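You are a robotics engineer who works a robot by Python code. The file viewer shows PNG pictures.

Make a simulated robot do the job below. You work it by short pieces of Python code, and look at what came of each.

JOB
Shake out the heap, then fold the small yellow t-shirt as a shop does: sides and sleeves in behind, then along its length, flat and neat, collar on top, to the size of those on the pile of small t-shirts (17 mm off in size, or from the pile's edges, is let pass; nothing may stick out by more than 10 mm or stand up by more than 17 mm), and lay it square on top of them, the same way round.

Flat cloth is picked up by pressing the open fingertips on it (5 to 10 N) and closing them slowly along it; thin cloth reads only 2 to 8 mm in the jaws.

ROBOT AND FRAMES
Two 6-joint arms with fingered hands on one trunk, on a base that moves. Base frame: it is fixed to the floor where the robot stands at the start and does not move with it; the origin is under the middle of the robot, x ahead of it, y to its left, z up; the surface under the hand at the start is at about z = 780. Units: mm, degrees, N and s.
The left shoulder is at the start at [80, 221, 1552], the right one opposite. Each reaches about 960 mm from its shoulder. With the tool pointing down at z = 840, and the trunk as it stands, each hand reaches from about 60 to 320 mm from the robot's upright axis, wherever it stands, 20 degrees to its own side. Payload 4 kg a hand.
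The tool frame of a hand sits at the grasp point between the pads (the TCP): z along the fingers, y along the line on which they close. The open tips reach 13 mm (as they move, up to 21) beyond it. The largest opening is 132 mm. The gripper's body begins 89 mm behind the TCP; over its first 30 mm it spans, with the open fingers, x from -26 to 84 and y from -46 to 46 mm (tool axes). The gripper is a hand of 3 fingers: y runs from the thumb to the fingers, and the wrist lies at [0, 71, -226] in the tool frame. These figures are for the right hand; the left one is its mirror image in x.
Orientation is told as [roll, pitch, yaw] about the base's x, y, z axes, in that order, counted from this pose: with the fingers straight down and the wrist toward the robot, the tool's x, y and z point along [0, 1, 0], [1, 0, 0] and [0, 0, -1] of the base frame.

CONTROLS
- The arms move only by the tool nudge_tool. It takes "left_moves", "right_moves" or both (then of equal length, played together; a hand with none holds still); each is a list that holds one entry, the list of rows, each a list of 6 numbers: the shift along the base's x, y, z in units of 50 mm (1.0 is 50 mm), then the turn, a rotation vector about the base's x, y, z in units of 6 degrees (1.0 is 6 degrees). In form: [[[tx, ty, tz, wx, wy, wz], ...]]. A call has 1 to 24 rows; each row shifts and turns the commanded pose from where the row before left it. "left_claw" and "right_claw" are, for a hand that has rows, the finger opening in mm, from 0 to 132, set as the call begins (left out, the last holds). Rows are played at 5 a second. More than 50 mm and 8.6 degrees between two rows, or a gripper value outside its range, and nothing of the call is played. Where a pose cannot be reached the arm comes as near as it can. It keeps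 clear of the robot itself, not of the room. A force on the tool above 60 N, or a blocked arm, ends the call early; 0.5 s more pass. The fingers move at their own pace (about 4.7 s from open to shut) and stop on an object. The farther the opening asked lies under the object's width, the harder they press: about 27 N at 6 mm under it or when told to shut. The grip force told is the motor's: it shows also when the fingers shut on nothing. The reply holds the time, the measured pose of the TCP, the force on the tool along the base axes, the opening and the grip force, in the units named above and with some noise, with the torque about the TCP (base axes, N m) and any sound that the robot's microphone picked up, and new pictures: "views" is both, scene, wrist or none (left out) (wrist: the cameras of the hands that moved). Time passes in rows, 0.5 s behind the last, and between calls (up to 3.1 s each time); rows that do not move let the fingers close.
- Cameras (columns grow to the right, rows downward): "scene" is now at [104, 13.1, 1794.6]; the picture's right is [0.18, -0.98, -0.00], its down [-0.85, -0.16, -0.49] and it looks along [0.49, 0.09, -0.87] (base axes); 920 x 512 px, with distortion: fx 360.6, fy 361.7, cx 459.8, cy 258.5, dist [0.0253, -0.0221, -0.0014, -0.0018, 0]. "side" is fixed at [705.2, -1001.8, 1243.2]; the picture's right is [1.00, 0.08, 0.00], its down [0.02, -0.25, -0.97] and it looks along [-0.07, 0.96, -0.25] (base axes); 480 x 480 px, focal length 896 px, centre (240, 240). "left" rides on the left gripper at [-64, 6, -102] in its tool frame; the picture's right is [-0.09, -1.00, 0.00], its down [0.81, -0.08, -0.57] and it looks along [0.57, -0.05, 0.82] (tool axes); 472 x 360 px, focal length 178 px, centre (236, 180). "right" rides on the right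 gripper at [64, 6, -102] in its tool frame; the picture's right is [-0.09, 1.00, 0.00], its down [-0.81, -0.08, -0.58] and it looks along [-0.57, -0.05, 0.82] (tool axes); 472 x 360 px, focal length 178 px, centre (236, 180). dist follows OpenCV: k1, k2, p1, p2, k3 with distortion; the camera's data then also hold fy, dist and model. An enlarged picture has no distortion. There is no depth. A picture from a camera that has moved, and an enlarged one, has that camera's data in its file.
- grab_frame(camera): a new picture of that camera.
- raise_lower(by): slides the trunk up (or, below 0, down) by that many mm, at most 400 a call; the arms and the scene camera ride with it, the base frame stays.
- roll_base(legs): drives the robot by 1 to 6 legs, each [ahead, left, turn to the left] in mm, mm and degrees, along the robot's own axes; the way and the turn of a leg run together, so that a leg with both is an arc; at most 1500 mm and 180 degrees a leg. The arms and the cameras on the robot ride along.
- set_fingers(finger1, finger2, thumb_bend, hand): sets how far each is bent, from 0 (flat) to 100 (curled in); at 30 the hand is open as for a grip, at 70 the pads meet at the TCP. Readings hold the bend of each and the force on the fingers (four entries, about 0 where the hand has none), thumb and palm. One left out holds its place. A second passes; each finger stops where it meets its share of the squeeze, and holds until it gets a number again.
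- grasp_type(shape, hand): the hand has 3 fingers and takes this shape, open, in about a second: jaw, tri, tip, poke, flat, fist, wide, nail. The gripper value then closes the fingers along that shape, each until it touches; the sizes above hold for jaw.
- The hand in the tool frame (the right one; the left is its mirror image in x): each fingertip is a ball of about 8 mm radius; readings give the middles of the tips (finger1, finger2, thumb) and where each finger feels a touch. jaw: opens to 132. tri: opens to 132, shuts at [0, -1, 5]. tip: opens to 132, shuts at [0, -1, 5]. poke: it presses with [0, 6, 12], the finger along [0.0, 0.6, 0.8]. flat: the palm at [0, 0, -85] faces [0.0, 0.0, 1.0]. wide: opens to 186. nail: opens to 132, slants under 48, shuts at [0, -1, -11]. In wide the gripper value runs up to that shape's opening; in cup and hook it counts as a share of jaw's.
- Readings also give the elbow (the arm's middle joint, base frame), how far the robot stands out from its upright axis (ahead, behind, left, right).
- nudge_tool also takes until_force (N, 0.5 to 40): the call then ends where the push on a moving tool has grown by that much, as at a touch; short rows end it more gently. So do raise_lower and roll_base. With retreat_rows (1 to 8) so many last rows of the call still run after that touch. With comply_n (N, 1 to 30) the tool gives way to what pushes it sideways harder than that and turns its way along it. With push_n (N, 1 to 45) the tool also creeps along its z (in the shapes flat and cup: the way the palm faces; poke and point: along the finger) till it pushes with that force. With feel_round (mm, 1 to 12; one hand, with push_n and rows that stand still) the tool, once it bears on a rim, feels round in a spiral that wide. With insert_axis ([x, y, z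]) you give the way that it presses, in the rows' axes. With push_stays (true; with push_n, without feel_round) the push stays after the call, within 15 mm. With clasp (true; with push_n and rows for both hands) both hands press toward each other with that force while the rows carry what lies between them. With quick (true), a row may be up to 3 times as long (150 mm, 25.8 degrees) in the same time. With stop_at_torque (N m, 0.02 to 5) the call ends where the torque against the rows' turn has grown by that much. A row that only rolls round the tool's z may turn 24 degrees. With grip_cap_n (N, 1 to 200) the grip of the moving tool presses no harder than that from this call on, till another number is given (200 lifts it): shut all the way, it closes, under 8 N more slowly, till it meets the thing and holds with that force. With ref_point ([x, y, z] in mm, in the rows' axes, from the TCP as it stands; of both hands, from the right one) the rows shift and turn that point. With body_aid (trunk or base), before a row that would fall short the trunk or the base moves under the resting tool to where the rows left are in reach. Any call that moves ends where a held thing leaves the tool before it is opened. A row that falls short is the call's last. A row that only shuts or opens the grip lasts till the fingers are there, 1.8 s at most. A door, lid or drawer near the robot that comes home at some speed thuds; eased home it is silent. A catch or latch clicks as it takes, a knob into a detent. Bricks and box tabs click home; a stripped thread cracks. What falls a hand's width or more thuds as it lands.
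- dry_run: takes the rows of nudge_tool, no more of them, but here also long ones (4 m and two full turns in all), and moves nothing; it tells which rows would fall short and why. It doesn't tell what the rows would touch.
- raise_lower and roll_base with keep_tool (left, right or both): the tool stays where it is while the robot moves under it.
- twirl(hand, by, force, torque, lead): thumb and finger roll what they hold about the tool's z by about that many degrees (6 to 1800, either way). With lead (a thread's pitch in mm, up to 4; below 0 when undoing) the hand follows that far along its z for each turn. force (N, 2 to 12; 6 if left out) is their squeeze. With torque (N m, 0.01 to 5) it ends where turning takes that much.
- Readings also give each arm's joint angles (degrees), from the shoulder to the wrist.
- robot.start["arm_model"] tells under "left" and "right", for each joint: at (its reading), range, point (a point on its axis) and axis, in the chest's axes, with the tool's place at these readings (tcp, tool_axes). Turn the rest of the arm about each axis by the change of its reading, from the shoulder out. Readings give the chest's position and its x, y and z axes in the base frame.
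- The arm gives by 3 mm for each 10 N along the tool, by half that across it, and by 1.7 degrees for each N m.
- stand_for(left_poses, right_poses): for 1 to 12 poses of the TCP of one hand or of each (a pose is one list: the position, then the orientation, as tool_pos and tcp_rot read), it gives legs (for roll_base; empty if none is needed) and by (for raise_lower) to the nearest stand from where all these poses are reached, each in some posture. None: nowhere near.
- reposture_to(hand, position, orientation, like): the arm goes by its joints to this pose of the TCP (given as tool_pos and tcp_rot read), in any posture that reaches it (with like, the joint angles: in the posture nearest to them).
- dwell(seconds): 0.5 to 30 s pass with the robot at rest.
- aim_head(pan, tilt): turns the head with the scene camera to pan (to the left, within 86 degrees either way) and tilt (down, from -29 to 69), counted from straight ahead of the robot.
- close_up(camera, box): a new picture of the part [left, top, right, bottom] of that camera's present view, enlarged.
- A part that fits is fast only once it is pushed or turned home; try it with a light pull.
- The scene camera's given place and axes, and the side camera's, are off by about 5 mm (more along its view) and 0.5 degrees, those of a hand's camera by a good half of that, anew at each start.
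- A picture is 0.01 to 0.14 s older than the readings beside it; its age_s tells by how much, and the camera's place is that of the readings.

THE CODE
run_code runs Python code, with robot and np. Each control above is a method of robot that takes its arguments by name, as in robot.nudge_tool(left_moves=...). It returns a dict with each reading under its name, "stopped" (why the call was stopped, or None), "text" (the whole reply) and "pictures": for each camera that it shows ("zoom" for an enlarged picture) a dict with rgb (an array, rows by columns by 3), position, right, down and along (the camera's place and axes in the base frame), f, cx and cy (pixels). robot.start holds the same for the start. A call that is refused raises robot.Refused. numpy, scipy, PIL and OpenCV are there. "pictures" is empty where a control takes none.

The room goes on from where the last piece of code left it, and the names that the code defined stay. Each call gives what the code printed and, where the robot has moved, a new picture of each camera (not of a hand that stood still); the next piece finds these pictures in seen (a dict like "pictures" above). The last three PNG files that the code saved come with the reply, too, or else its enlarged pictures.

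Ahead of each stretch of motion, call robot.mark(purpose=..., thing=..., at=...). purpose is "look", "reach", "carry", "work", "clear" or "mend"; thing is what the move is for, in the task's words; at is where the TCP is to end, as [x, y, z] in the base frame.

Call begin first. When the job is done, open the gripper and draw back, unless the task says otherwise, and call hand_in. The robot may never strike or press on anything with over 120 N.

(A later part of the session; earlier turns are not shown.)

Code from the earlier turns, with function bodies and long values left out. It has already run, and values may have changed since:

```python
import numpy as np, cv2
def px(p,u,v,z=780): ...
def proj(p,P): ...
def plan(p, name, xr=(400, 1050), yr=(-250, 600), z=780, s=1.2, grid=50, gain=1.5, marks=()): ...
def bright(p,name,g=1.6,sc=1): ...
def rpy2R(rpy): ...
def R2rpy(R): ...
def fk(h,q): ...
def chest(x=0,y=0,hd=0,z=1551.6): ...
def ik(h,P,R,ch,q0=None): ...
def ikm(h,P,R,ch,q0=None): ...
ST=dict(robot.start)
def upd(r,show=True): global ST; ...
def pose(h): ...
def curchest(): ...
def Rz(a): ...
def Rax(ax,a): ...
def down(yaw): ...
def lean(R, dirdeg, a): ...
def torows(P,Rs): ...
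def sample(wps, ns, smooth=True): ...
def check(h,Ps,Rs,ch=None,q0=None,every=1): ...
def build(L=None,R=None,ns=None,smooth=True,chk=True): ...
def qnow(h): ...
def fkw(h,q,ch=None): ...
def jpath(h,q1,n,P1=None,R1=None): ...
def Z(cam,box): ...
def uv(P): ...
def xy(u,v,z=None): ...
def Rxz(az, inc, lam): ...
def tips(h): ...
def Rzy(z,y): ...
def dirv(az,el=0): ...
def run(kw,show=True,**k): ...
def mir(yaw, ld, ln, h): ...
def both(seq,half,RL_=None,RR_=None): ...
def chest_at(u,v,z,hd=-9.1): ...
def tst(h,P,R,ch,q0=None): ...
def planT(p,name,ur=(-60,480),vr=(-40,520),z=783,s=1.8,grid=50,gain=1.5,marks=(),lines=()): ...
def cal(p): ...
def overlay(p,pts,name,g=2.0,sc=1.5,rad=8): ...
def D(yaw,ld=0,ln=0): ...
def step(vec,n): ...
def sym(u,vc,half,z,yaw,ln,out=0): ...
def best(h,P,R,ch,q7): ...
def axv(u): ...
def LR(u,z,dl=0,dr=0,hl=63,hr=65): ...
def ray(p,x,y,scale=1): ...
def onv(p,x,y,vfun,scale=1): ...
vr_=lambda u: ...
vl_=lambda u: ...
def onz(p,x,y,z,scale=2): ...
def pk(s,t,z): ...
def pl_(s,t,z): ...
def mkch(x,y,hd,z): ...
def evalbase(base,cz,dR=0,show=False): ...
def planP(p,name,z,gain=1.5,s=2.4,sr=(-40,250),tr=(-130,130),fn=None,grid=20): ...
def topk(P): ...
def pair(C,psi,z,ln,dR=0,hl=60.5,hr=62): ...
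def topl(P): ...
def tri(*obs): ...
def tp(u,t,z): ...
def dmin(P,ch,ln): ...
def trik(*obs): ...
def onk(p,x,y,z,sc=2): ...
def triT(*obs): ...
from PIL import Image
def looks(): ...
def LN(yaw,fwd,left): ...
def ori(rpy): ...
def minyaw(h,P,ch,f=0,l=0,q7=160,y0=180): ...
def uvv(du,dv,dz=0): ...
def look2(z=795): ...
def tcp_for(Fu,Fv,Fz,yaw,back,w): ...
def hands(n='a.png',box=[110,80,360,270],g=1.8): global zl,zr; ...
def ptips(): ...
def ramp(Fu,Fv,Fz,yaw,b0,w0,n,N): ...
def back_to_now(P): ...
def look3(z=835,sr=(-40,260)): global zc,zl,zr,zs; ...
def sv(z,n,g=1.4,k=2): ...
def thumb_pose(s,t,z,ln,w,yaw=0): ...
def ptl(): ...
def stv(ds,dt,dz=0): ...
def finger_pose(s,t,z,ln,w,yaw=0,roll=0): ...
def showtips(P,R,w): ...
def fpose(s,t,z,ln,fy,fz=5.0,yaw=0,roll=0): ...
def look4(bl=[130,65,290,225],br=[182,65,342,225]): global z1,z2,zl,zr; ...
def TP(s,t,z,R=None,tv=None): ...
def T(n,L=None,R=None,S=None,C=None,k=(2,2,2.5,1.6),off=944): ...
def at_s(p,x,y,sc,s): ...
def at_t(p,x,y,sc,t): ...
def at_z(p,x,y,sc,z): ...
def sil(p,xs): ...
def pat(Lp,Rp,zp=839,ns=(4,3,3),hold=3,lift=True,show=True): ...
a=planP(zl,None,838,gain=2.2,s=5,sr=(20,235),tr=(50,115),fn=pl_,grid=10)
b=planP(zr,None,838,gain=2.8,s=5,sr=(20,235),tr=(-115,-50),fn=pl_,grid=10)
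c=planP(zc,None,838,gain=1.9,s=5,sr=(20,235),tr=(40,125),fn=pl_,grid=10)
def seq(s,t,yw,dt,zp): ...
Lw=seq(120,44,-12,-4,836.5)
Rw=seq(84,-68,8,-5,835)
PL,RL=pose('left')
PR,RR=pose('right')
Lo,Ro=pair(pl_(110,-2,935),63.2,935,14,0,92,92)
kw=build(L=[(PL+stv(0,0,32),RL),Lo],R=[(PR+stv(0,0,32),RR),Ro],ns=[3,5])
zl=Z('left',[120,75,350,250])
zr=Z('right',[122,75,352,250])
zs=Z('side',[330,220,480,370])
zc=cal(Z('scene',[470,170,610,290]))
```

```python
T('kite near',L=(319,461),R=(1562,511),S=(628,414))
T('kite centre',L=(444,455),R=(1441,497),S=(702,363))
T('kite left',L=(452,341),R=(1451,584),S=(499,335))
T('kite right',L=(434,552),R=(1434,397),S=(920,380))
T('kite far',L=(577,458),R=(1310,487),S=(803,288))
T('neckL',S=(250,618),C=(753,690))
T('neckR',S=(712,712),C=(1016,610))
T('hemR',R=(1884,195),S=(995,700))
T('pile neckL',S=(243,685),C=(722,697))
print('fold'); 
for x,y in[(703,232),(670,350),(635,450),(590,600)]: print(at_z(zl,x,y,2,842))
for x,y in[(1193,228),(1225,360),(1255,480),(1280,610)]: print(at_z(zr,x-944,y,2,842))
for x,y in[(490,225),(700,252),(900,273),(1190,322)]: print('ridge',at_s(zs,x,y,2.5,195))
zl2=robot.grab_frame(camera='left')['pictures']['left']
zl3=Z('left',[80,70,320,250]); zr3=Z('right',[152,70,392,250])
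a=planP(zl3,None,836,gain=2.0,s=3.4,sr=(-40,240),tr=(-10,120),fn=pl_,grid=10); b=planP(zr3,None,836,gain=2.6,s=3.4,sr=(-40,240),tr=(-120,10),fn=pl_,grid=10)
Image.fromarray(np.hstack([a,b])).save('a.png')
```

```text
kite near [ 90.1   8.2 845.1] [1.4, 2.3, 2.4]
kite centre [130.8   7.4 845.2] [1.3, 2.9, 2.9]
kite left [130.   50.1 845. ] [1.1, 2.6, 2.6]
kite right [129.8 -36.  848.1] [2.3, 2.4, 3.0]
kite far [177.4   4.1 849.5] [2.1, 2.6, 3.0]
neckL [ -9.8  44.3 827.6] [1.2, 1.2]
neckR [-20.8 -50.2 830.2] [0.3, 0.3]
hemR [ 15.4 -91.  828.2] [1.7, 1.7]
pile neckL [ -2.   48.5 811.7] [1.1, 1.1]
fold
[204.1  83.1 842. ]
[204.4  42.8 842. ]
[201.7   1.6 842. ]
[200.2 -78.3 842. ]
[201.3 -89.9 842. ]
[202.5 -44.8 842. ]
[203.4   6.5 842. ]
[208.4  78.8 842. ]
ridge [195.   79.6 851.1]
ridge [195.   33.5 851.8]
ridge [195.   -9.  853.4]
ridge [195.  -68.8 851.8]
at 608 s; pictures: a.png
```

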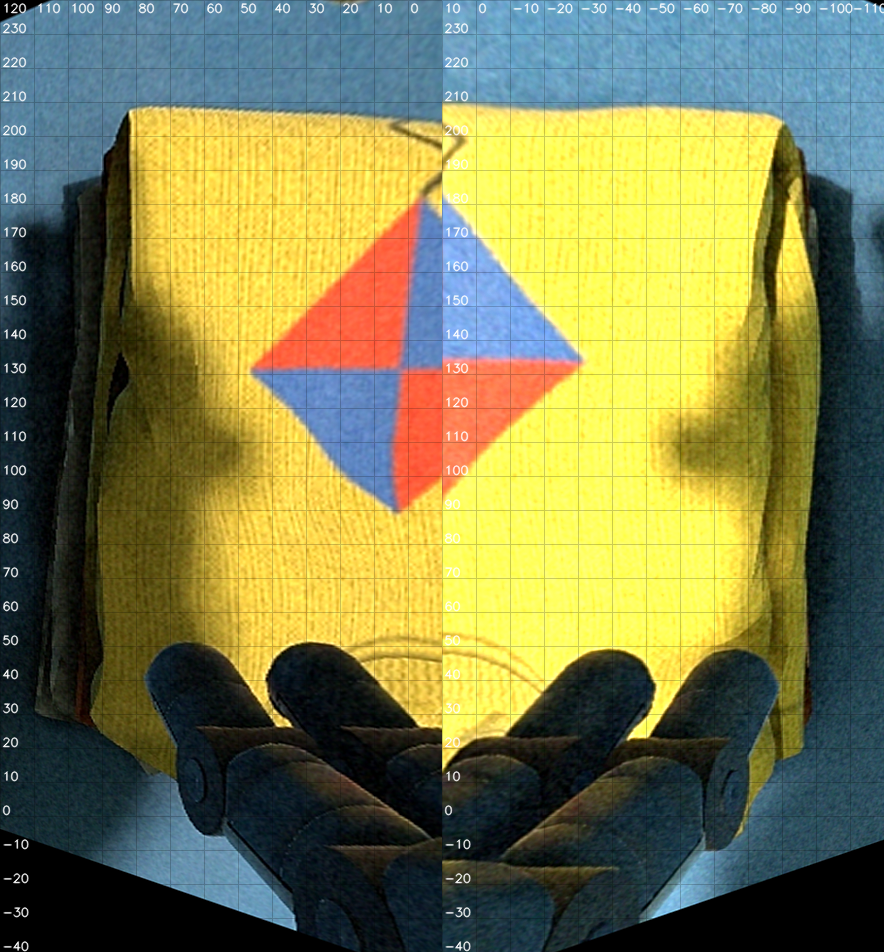

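```python
Lh=fpose(160,54,872,35,38,5,yaw=-4); Rh=fpose(160,-58,872,35,38,5,yaw=4)
robot.mark(purpose='mend',thing='folded yellow t-shirt',at=[float(x) for x in fpose(171,54,838,35,40,5,yaw=-4)[0]])
kw=build(L=[Lh],R=[Rh],ns=[7]); r=run(kw,left_claw=60,right_claw=60,show=False)
Lw=[fpose(160,54,850,35,40,5,yaw=-4),fpose(160,54,836.5,35,40,5,yaw=-4),fpose(171,54,836.5,35,40,5,yaw=-4)]
Rw=[fpose(160,-58,850,35,40,5,yaw=4),fpose(160,-58,837,35,40,5,yaw=4),fpose(174,-58,837,35,40,5,yaw=4)]
kw=build(L=Lw,R=Rw,ns=[3,3,5],smooth=False)
for h in kw: kw[h][0]+=[[0.]*6]*2
r=run(kw,left_claw=64,right_claw=64); ptl(); print(ST.get('left_mean force'),ST.get('right_mean force'))
zl=Z('left',[0,60,280,300]); zr=Z('right',[192,60,472,300]); zs=Z('side',[330,220,480,370]); zc=cal(Z('scene',[470,170,610,290]))
Image.fromarray(np.hstack([sv(zl,None,2,2),sv(zr,None,2.6,2)])).save('a.png'); sv(zs,'b.png',1.8,2.5); sv(zc,'c.png',1.8,1.6)
```

```text
left rows 7 max step 13 mm 3.0 deg ikerr 0.0 qend [ -35.   23.   82.  -68.  -71. -112.]
right rows 7 max step 13 mm 3.0 deg ikerr 0.0 qend [ -4.  20.  86.  49. -46. 131.]
left rows 11 max step 7 mm 0.1 deg ikerr 0.0 qend [ -34.   23.   76.  -70.  -68. -107.]
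right rows 11 max step 7 mm 0.1 deg ikerr 0.0 qend [ -5.  22.  78.  54. -41. 125.]
t 612.8 stopped None base [291.7, 108.1, 29.1] chest z 1321.3
  left [872.7, 457.0, 865.0] [0.2, 34.9, -120.5] F [-0.5, -1.4, 2.0] w 64.1 g 0.1 q [-33.8, 22.5, 0.0, 77.3, -69.4, -68.2, -107.1]
  right [971.0, 411.1, 866.0] [-0.3, 34.8, -112.8] F [-1.1, -1.9, 3.7] w 64.4 g 0.0 q [-4.6, 21.4, 0.0, 79.3, 52.9, -42.3, 125.9]
left [[171.5, 66.9, 838.3], [169.2, 42.7, 838.4], [236.5, 49.8, 885.7]] [0.0, 0.0, 0.0, 0.0, 0.0, 0.0]
right [[174.5, -69.7, 837.9], [173.6, -45.3, 838.2], [239.2, -53.2, 886.5]] [0.0, 0.0, 0.0, 0.0, 0.1, 0.0]
[-0.64, -1.48, 2.5] [-0.77, -1.94, 3.32]
at 614 s; pictures: scene, right, left, side, a.png, b.png, c.png
```

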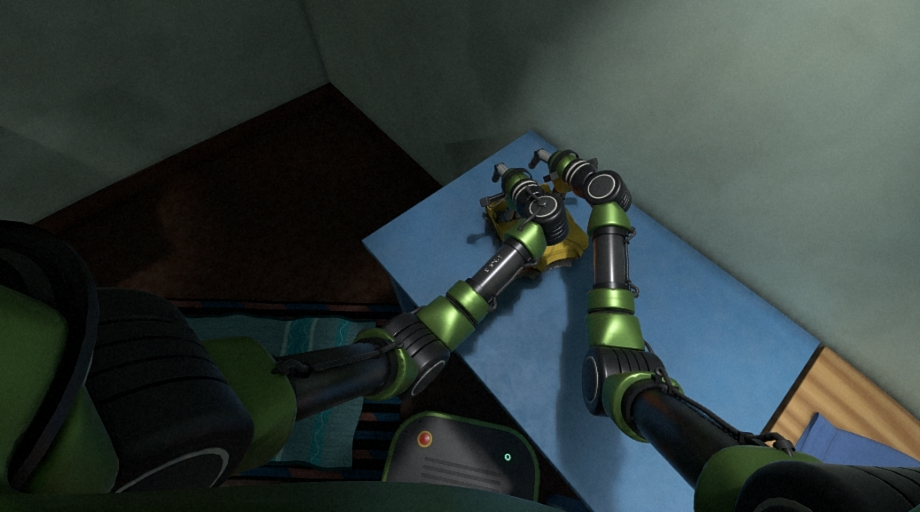

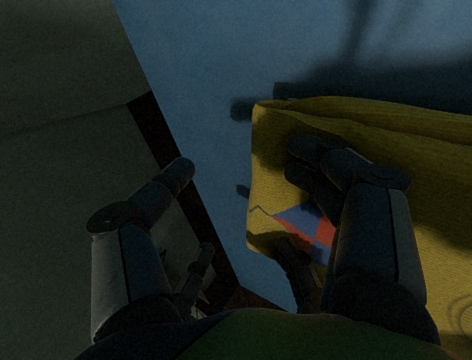

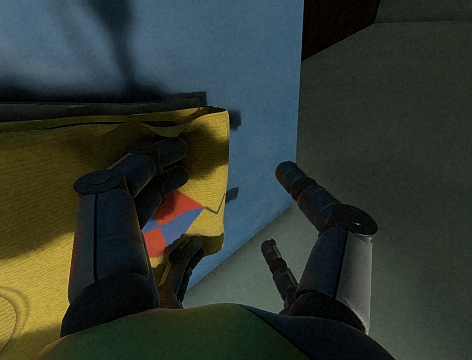

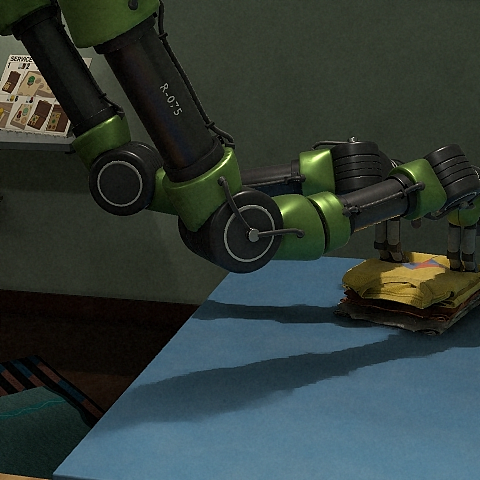

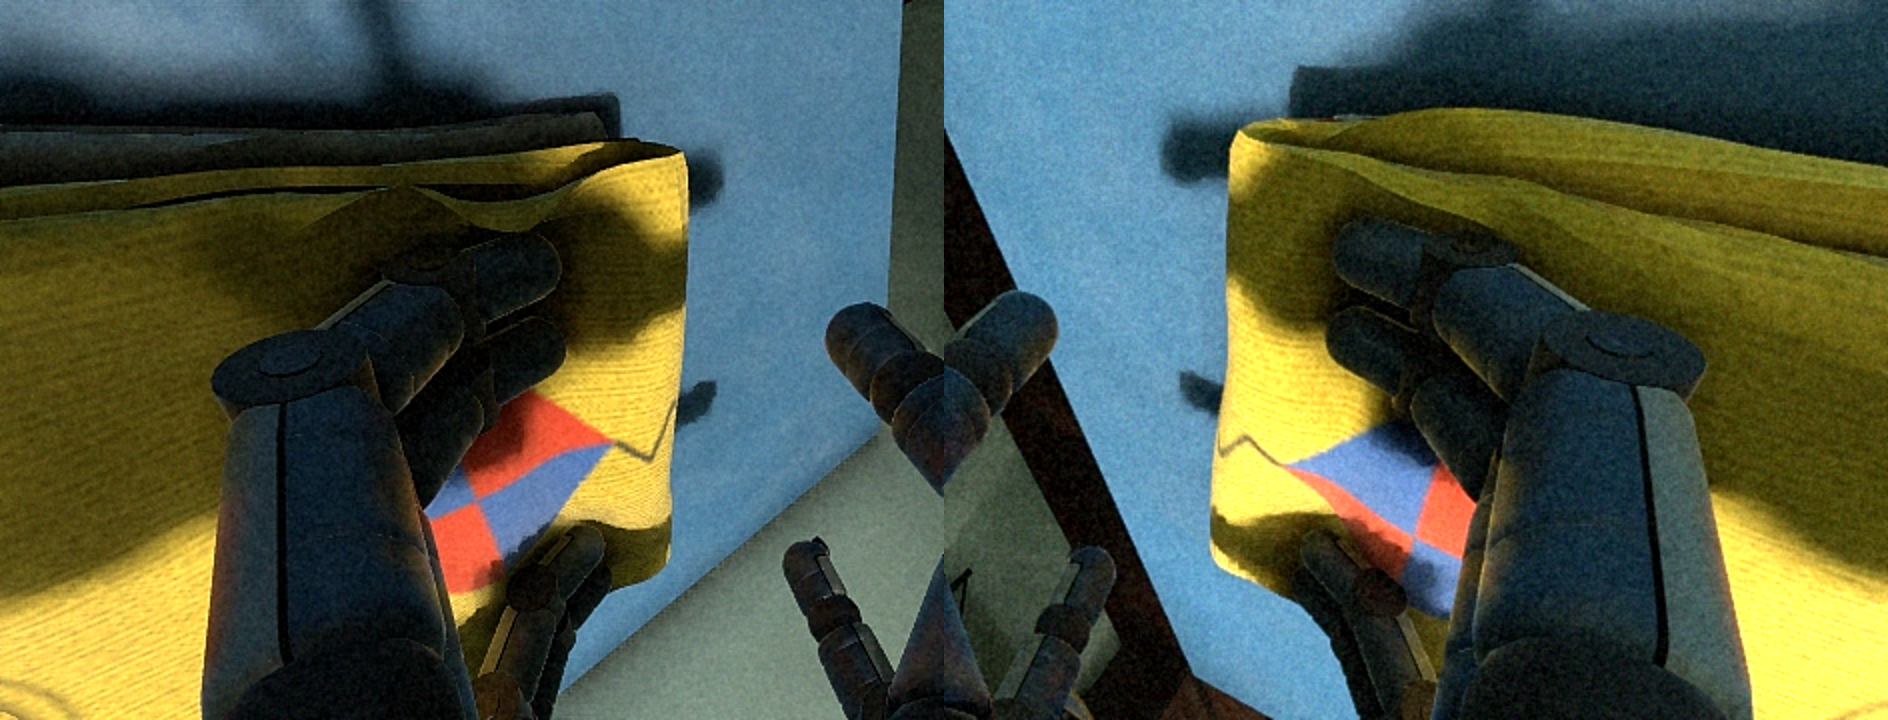

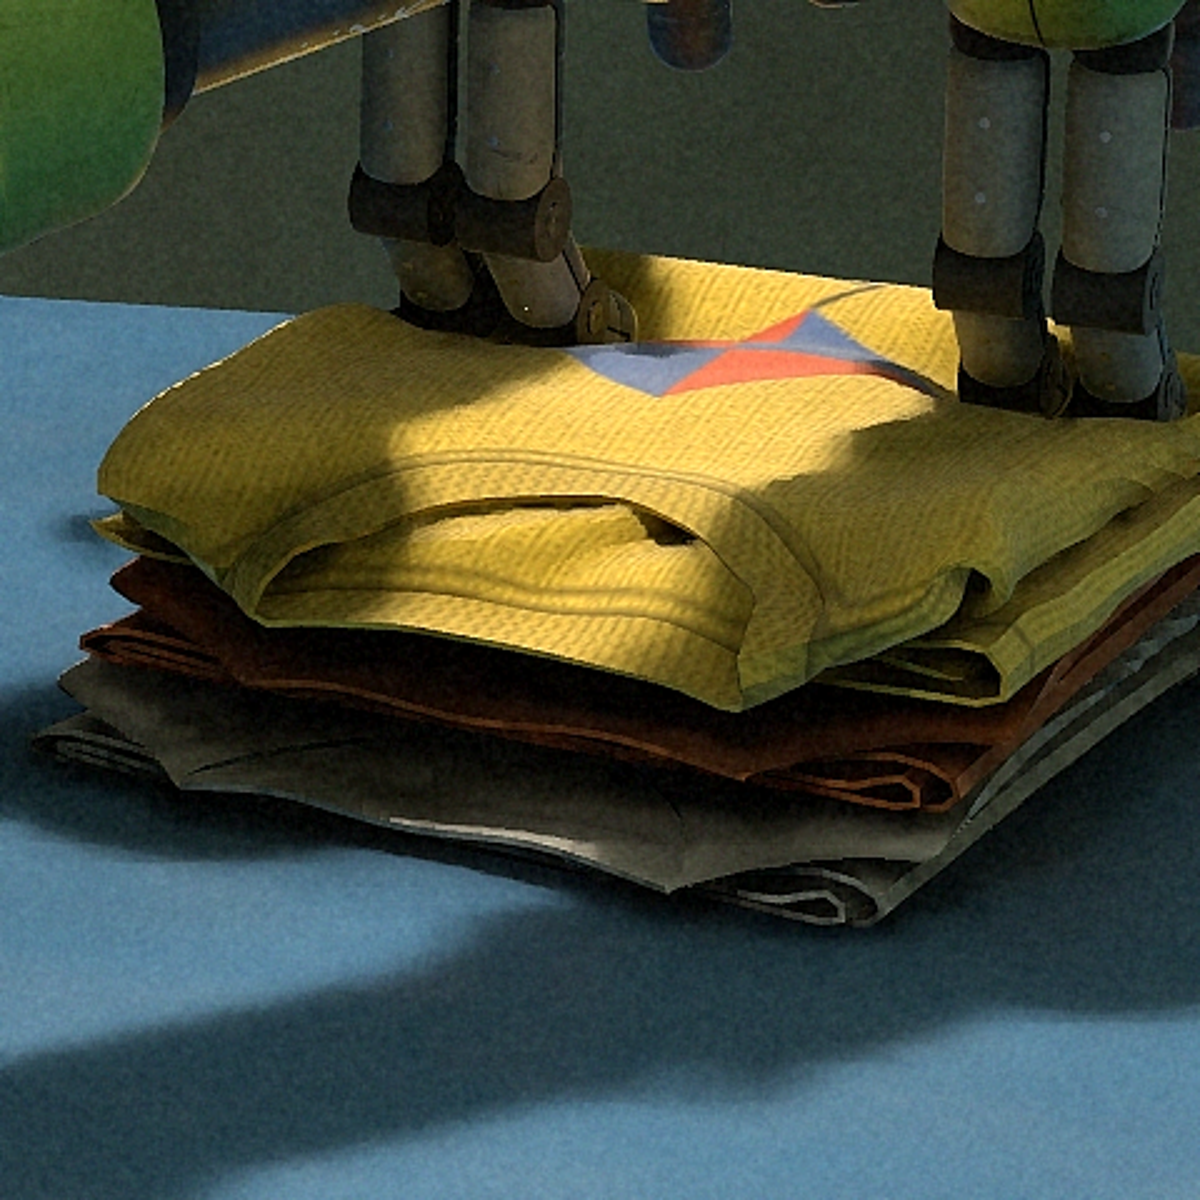

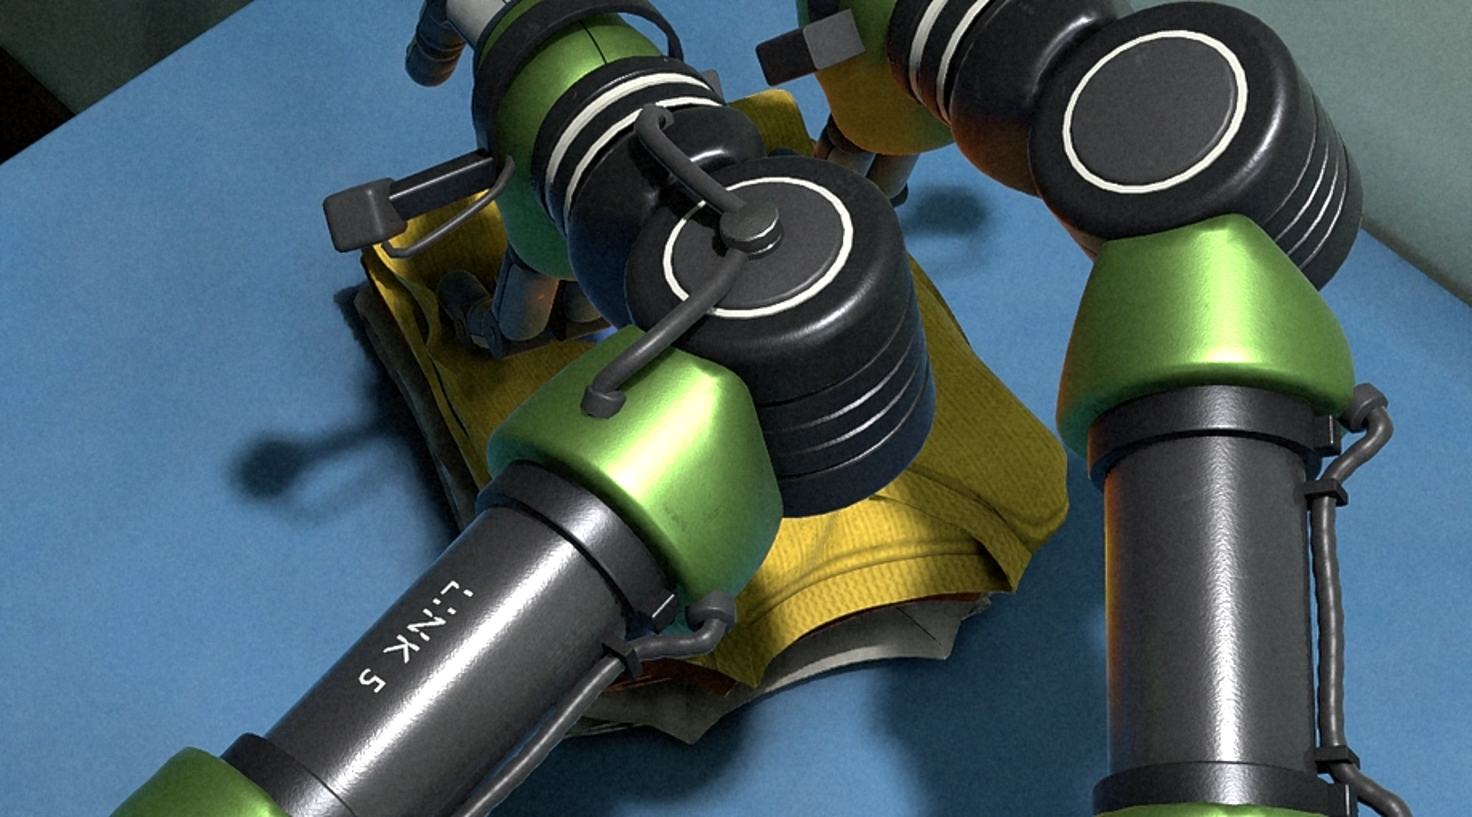

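```python
T('neckL',S=(262,622),C=(754,686))
T('neckR',S=(740,708),C=(1015,592))
T('kite far',L=(612,443),R=(1283,467),S=(813,311))
T('kite centre',L=(476,499),R=(1414,541),S=(738,345))
for x,y in[(686,158),(685,300),(675,420),(667,565)]: print(at_z(zl,x,y,2,842))
for x,y in[(1232,140),(1226,300),(1217,440),(1212,555)]: print(at_z(zr,x-944,y,2,842))
print('right bottom edge',[at_z(zr,x-944,y,2,828).tolist() for x,y in[(1400,112),(1500,110),(1700,135),(1880,162)]])
print('right top edge',[at_z(zr,x-944,y,2,842).tolist() for x,y in[(1400,165),(1500,175),(1700,220),(1880,260)]])
print('left bottom edge',[at_z(zl,x,y,2,828).tolist() for x,y in[(600,143),(400,165),(200,178),(10,190)]])
print('left top edge',[at_z(zl,x,y,2,842).tolist() for x,y in[(600,170),(400,186),(200,200),(10,220)]])
```

```text
neckL [ -8.7  42.6 826.7] [1.5, 1.5]
neckR [-15.4 -53.6 830.1] [0.5, 0.5]
kite far [185.4   4.7 842.6] [1.3, 2.4, 3.0]
kite centre [146.    7.3 844.6] [1.7, 2.3, 3.0]
[209.   83.9 842. ]
[209.3  46.7 842. ]
[206.3   3.9 842. ]
[202.8 -74.4 842. ]
[205.6 -90.9 842. ]
[206.3 -50.6 842. ]
[208.6   3.2 842. ]
[210.3  70.7 842. ]
right bottom edge [[175.3, -96.7, 828.0], [157.9, -98.8, 828.0], [129.0, -97.9, 828.0], [108.7, -96.7, 828.0]]
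right top edge [[169.9, -91.0, 842.0], [153.5, -91.8, 842.0], [126.0, -89.6, 842.0], [106.7, -88.1, 842.0]]
left bottom edge [[194.7, 85.5, 828.0], [153.4, 86.6, 828.0], [124.4, 88.7, 828.0], [103.9, 90.3, 828.0]]
left top edge [[187.9, 84.4, 842.0], [151.0, 87.3, 842.0], [125.2, 89.6, 842.0], [106.5, 90.4, 842.0]]
at 614 s; pictures: none, as the robot has not moved
```

```python
r=upd(robot.nudge_tool(left_moves=[step(stv(0,0,-1.2),1)+step(stv(7.5,2.5,0),4)+[[0.]*6]*2],right_moves=[step(stv(0,0,-0.8),1)+step(stv(9,2.5,0),4)+[[0.]*6]*2])); ptl(); print(ST.get('left_mean force'),ST.get('right_mean force'))
zl=Z('left',[0,60,280,300]); zr=Z('right',[192,60,472,300]); zs=Z('side',[330,220,480,370]); zc=cal(Z('scene',[470,170,610,290]))
Image.fromarray(np.hstack([sv(zl,None,2,2),sv(zr,None,2.6,2)])).save('a.png'); sv(zs,'b.png',1.8,2.5); sv(zc,'c.png',1.8,1.6)
```

```text
t 615.7 stopped None base [291.7, 108.1, 29.1] chest z 1321.4
  left [874.2, 464.2, 864.5] [0.3, 34.9, -120.5] F [0.2, -3.1, 2.8] w 64.1 g 0.1 q [-32.9, 22.6, 0.0, 77.0, -69.1, -67.3, -107.2]
  right [973.2, 419.2, 865.1] [0.1, 34.8, -112.7] F [0.1, -2.4, 4.7] w 64.1 g 0.1 q [-5.3, 22.3, 0.0, 77.8, 52.7, -41.1, 125.5]
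left [[178.6, 68.8, 837.7], [176.3, 44.6, 837.9], [243.6, 51.7, 885.2]] [0.0, 0.1, 0.0, 0.0, 0.1, 0.1]
right [[182.7, -68.2, 838.0], [180.9, -44.0, 838.1], [247.4, -51.4, 885.6]] [0.1, 0.0, 0.0, 0.1, 0.1, 0.0]
[-0.07, -3.1, 2.98] [-0.03, -2.62, 4.49]
at 616 s; pictures: scene, right, left, side, a.png, b.png, c.png
```

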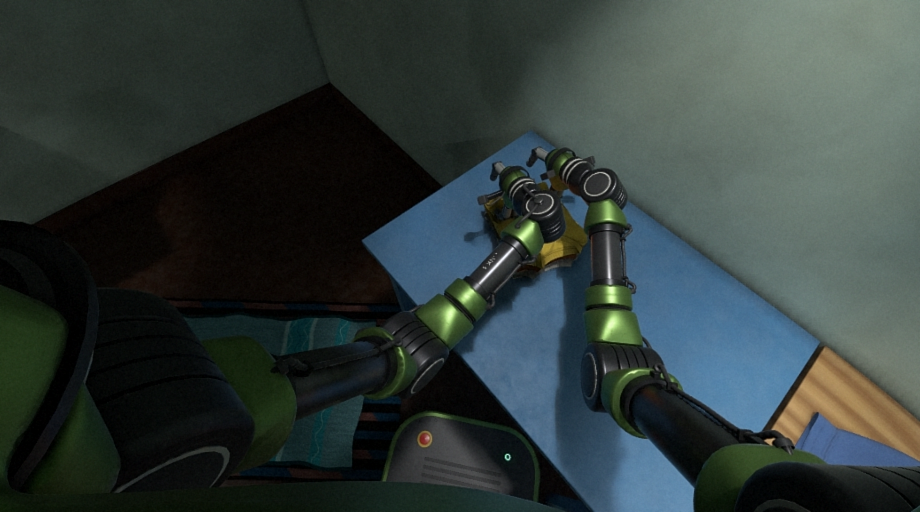

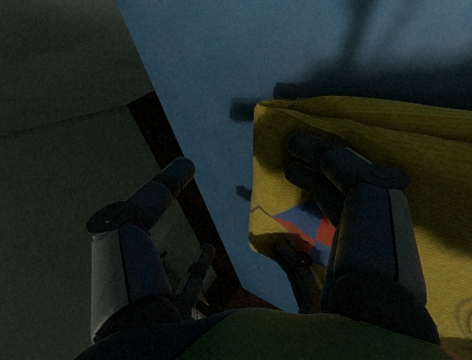

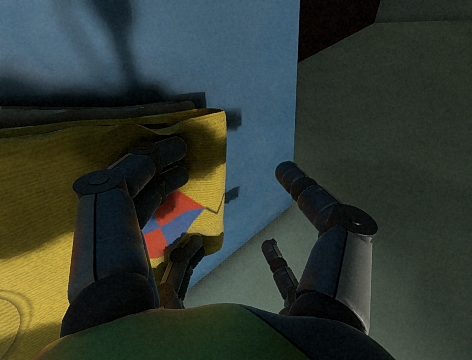

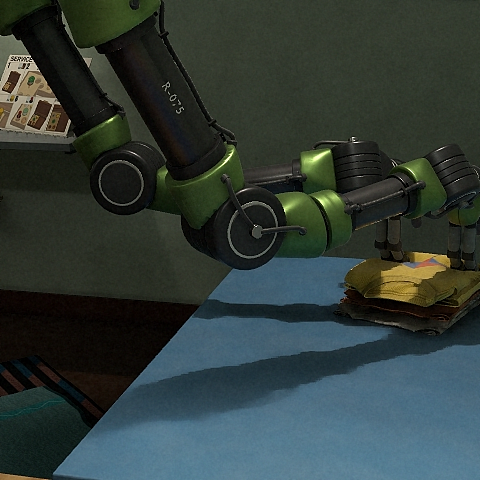

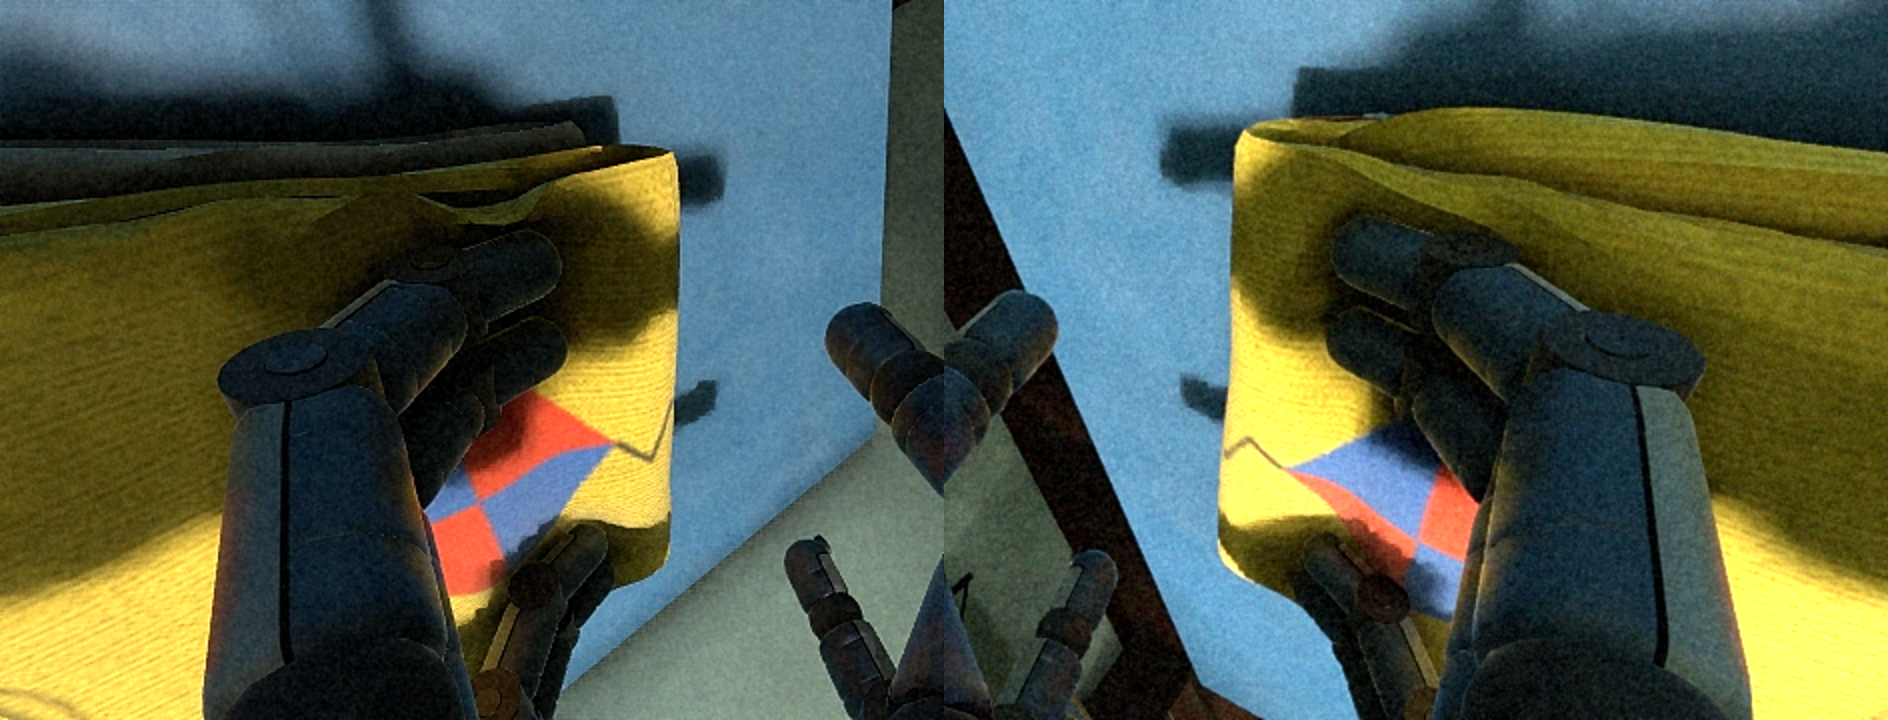

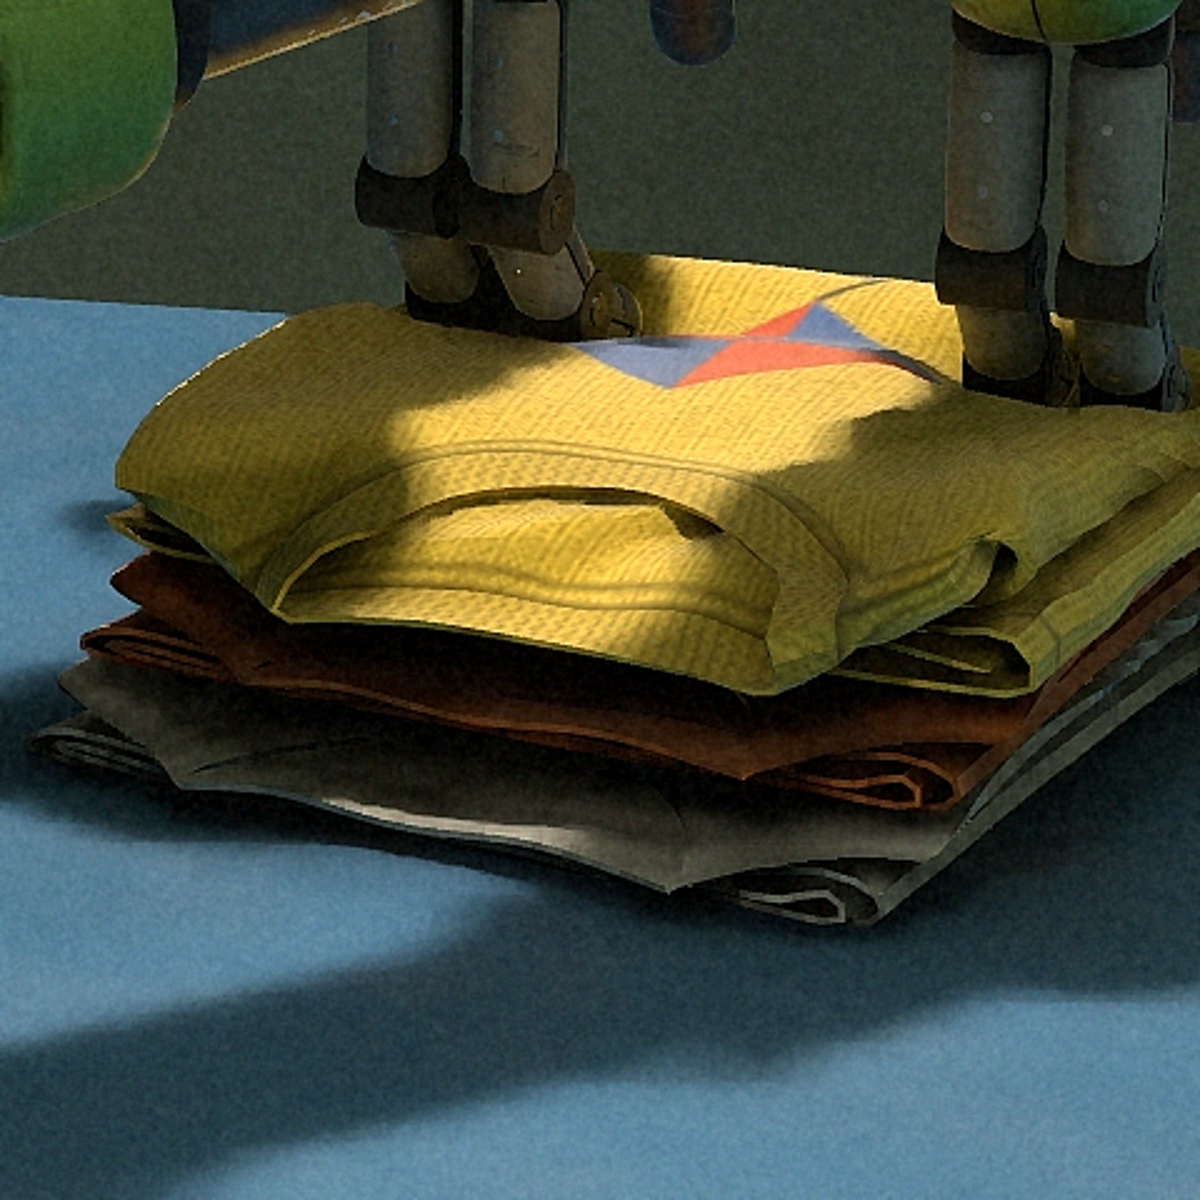

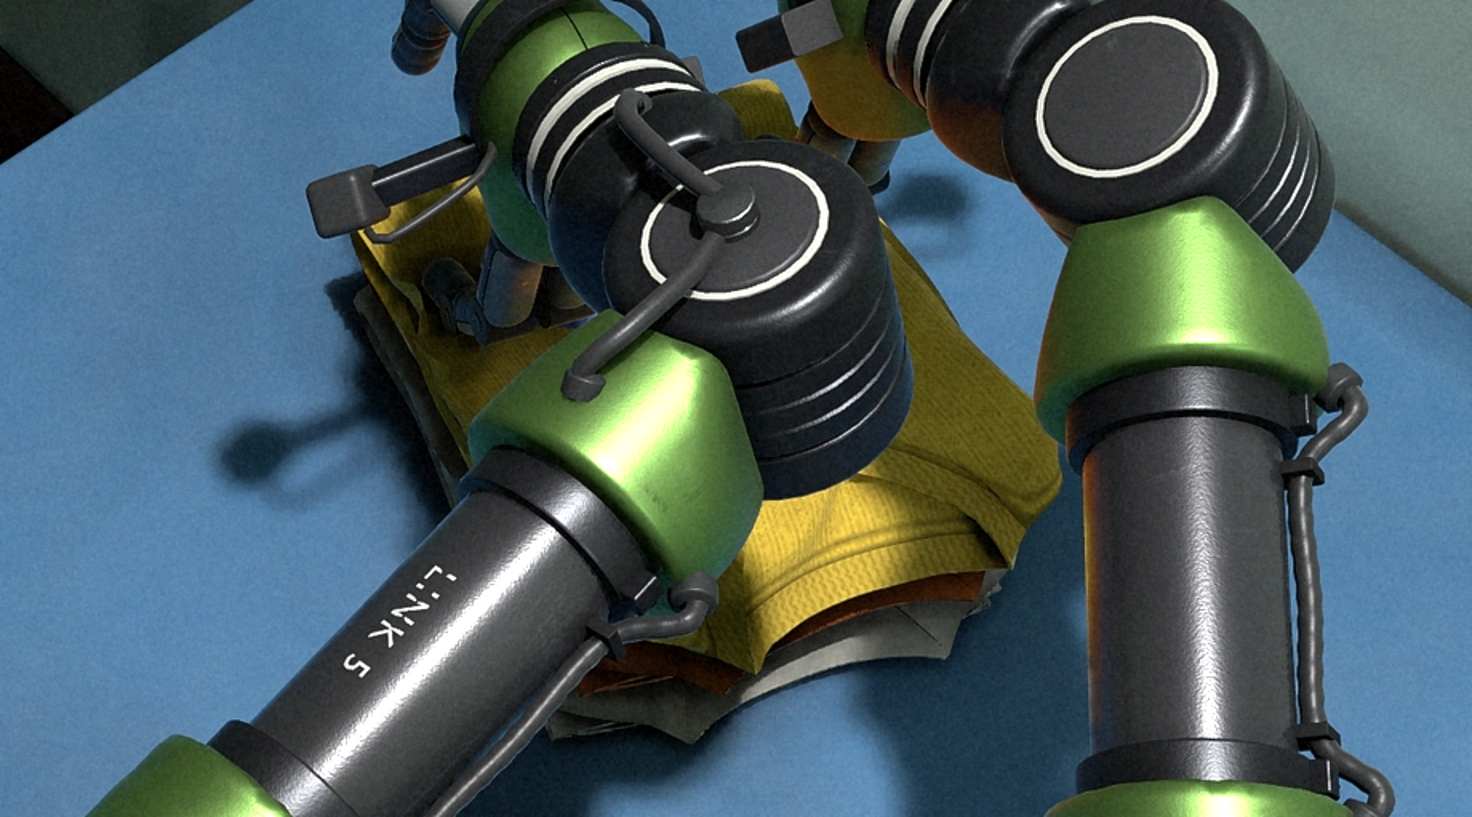

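```python
T('neckL',S=(280,617),C=(755,672))
T('neckR',S=(775,690),C=(1012,570))
print('hemR',at_z(zs,1030,690,2.5,821.5),'before',at_z(zs,1005,693,2.5,821.5),'hemL',at_z(zs,107,518,2.5,831))
for x,y in[(676,158),(678,300),(670,420),(667,555)]: print(at_z(zl,x,y,2,842))
for x,y in[(1238,140),(1231,300),(1224,440),(1220,555)]: print(at_z(zr,x-944,y,2,842))
print('right bottom edge',[at_z(zr,x-944,y,2,828).tolist() for x,y in[(1400,114),(1500,108),(1700,124),(1880,150)]])
print('right top edge',[at_z(zr,x-944,y,2,842).tolist() for x,y in[(1400,165),(1500,178),(1700,220),(1880,252)]])
print('left bottom edge',[at_z(zl,x,y,2,828).tolist() for x,y in[(600,147),(400,174),(200,188),(10,208)]])
print('left top edge',[at_z(zl,x,y,2,842).tolist() for x,y in[(600,168),(400,194),(200,204),(10,236)]])
```

```text
neckL [ -4.9  40.3 827.2] [1.0, 1.0]
neckR [ -8.1 -57.  831.7] [0.1, 0.1]
hemR [ 44.8 -86.7 821.5] before [ 40.8 -83.3 821.5] hemL [ 25.1  88.3 831. ]
[212.9  86.4 842. ]
[213.7  49.7 842. ]
[211.1   7.3 842. ]
[209.5 -64.9 842. ]
[212.  -89.7 842. ]
[212.6 -50.  842. ]
[213.7   2.1 842. ]
[214.4  66.6 842. ]
right bottom edge [[183.3, -94.9, 828.0], [166.0, -97.6, 828.0], [137.9, -97.9, 828.0], [117.8, -96.7, 828.0]]
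right top edge [[177.9, -89.5, 842.0], [161.4, -89.8, 842.0], [134.3, -88.1, 842.0], [115.7, -87.6, 842.0]]
left bottom edge [[201.3, 86.7, 828.0], [159.8, 87.0, 828.0], [130.9, 89.2, 828.0], [109.8, 89.9, 828.0]]
left top edge [[194.6, 87.0, 842.0], [157.6, 88.1, 842.0], [132.1, 91.1, 842.0], [112.7, 90.6, 842.0]]
at 616 s; pictures: none, as the robot has not moved
```

```python
r=upd(robot.nudge_tool(left_moves=[step(stv(4,0.5,0),3)],right_moves=[step(stv(0,0.5,0),3)]),False); ptl()
PL,RL=pose('left'); PR,RR=pose('right')
Lo,Ro=pair(pl_(105,-2,935),63.2,935,14,0,92,92)
robot.mark(purpose='clear',thing='folded yellow t-shirt',at=[float(x) for x in Lo[0]])
kw=build(L=[(PL+stv(0,0,16),RL),(PL+stv(0,0,40),RL),Lo],R=[(PR+stv(0,0,16),RR),(PR+stv(0,0,40),RR),Ro],ns=[2,2,6]); r=run(kw); ptl()
zl=Z('left',[110,75,350,250]); zr=Z('right',[122,75,362,250]); zs=Z('side',[330,220,480,370]); zc=cal(Z('scene',[470,170,610,290]))
Image.fromarray(np.hstack([sv(zl,None,1.8,2),sv(zr,None,2.4,2)])).save('a.png'); sv(zs,'b.png',1.8,2.5); sv(zc,'c.png',1.8,1.6)
```

```text
left [[182.2, 69.3, 837.5], [180.0, 45.1, 837.7], [247.3, 52.2, 885.0]] [0.0, 0.0, 0.0, 0.0, 0.0, 0.1]
right [[182.7, -68.1, 838.0], [180.9, -43.9, 838.1], [247.4, -51.3, 885.6]] [0.0, 0.0, 0.0, 0.0, 0.0, 0.1]
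left rows 10 max step 31 mm 3.5 deg ikerr 0.0 qend [ -36.   23.   99.  -50.  -94. -126.]
right rows 10 max step 32 mm 3.5 deg ikerr 0.0 qend [ -0.  24.  96.  28. -74. 150.]
t 619.9 stopped None base [291.7, 108.1, 29.1] chest z 1321.3
  left [797.4, 391.2, 933.3] [-0.3, 14.2, -117.1] F [-0.3, -0.2, -0.8] w 64.3 g 0.1 q [-36.1, 22.2, 0.0, 99.5, -50.0, -94.2, -126.8]
  right [961.0, 307.7, 933.3] [0.1, 14.4, -116.6] F [0.2, 0.2, 0.2] w 64.3 g 0.0 q [-0.2, 23.3, 0.0, 97.8, 28.3, -73.8, 149.8]
left [[70.4, 102.8, 918.8], [69.7, 78.5, 919.0], [148.9, 89.5, 939.8]] [0.0, 0.1, 0.0, 0.0, 0.0, 0.0]
right [[69.3, -105.6, 918.3], [69.1, -81.3, 918.5], [147.4, -93.2, 940.0]] [0.0, 0.1, 0.0, 0.1, 0.0, 0.0]
at 620 s; pictures: scene, right, left, side, a.png, b.png, c.png
```

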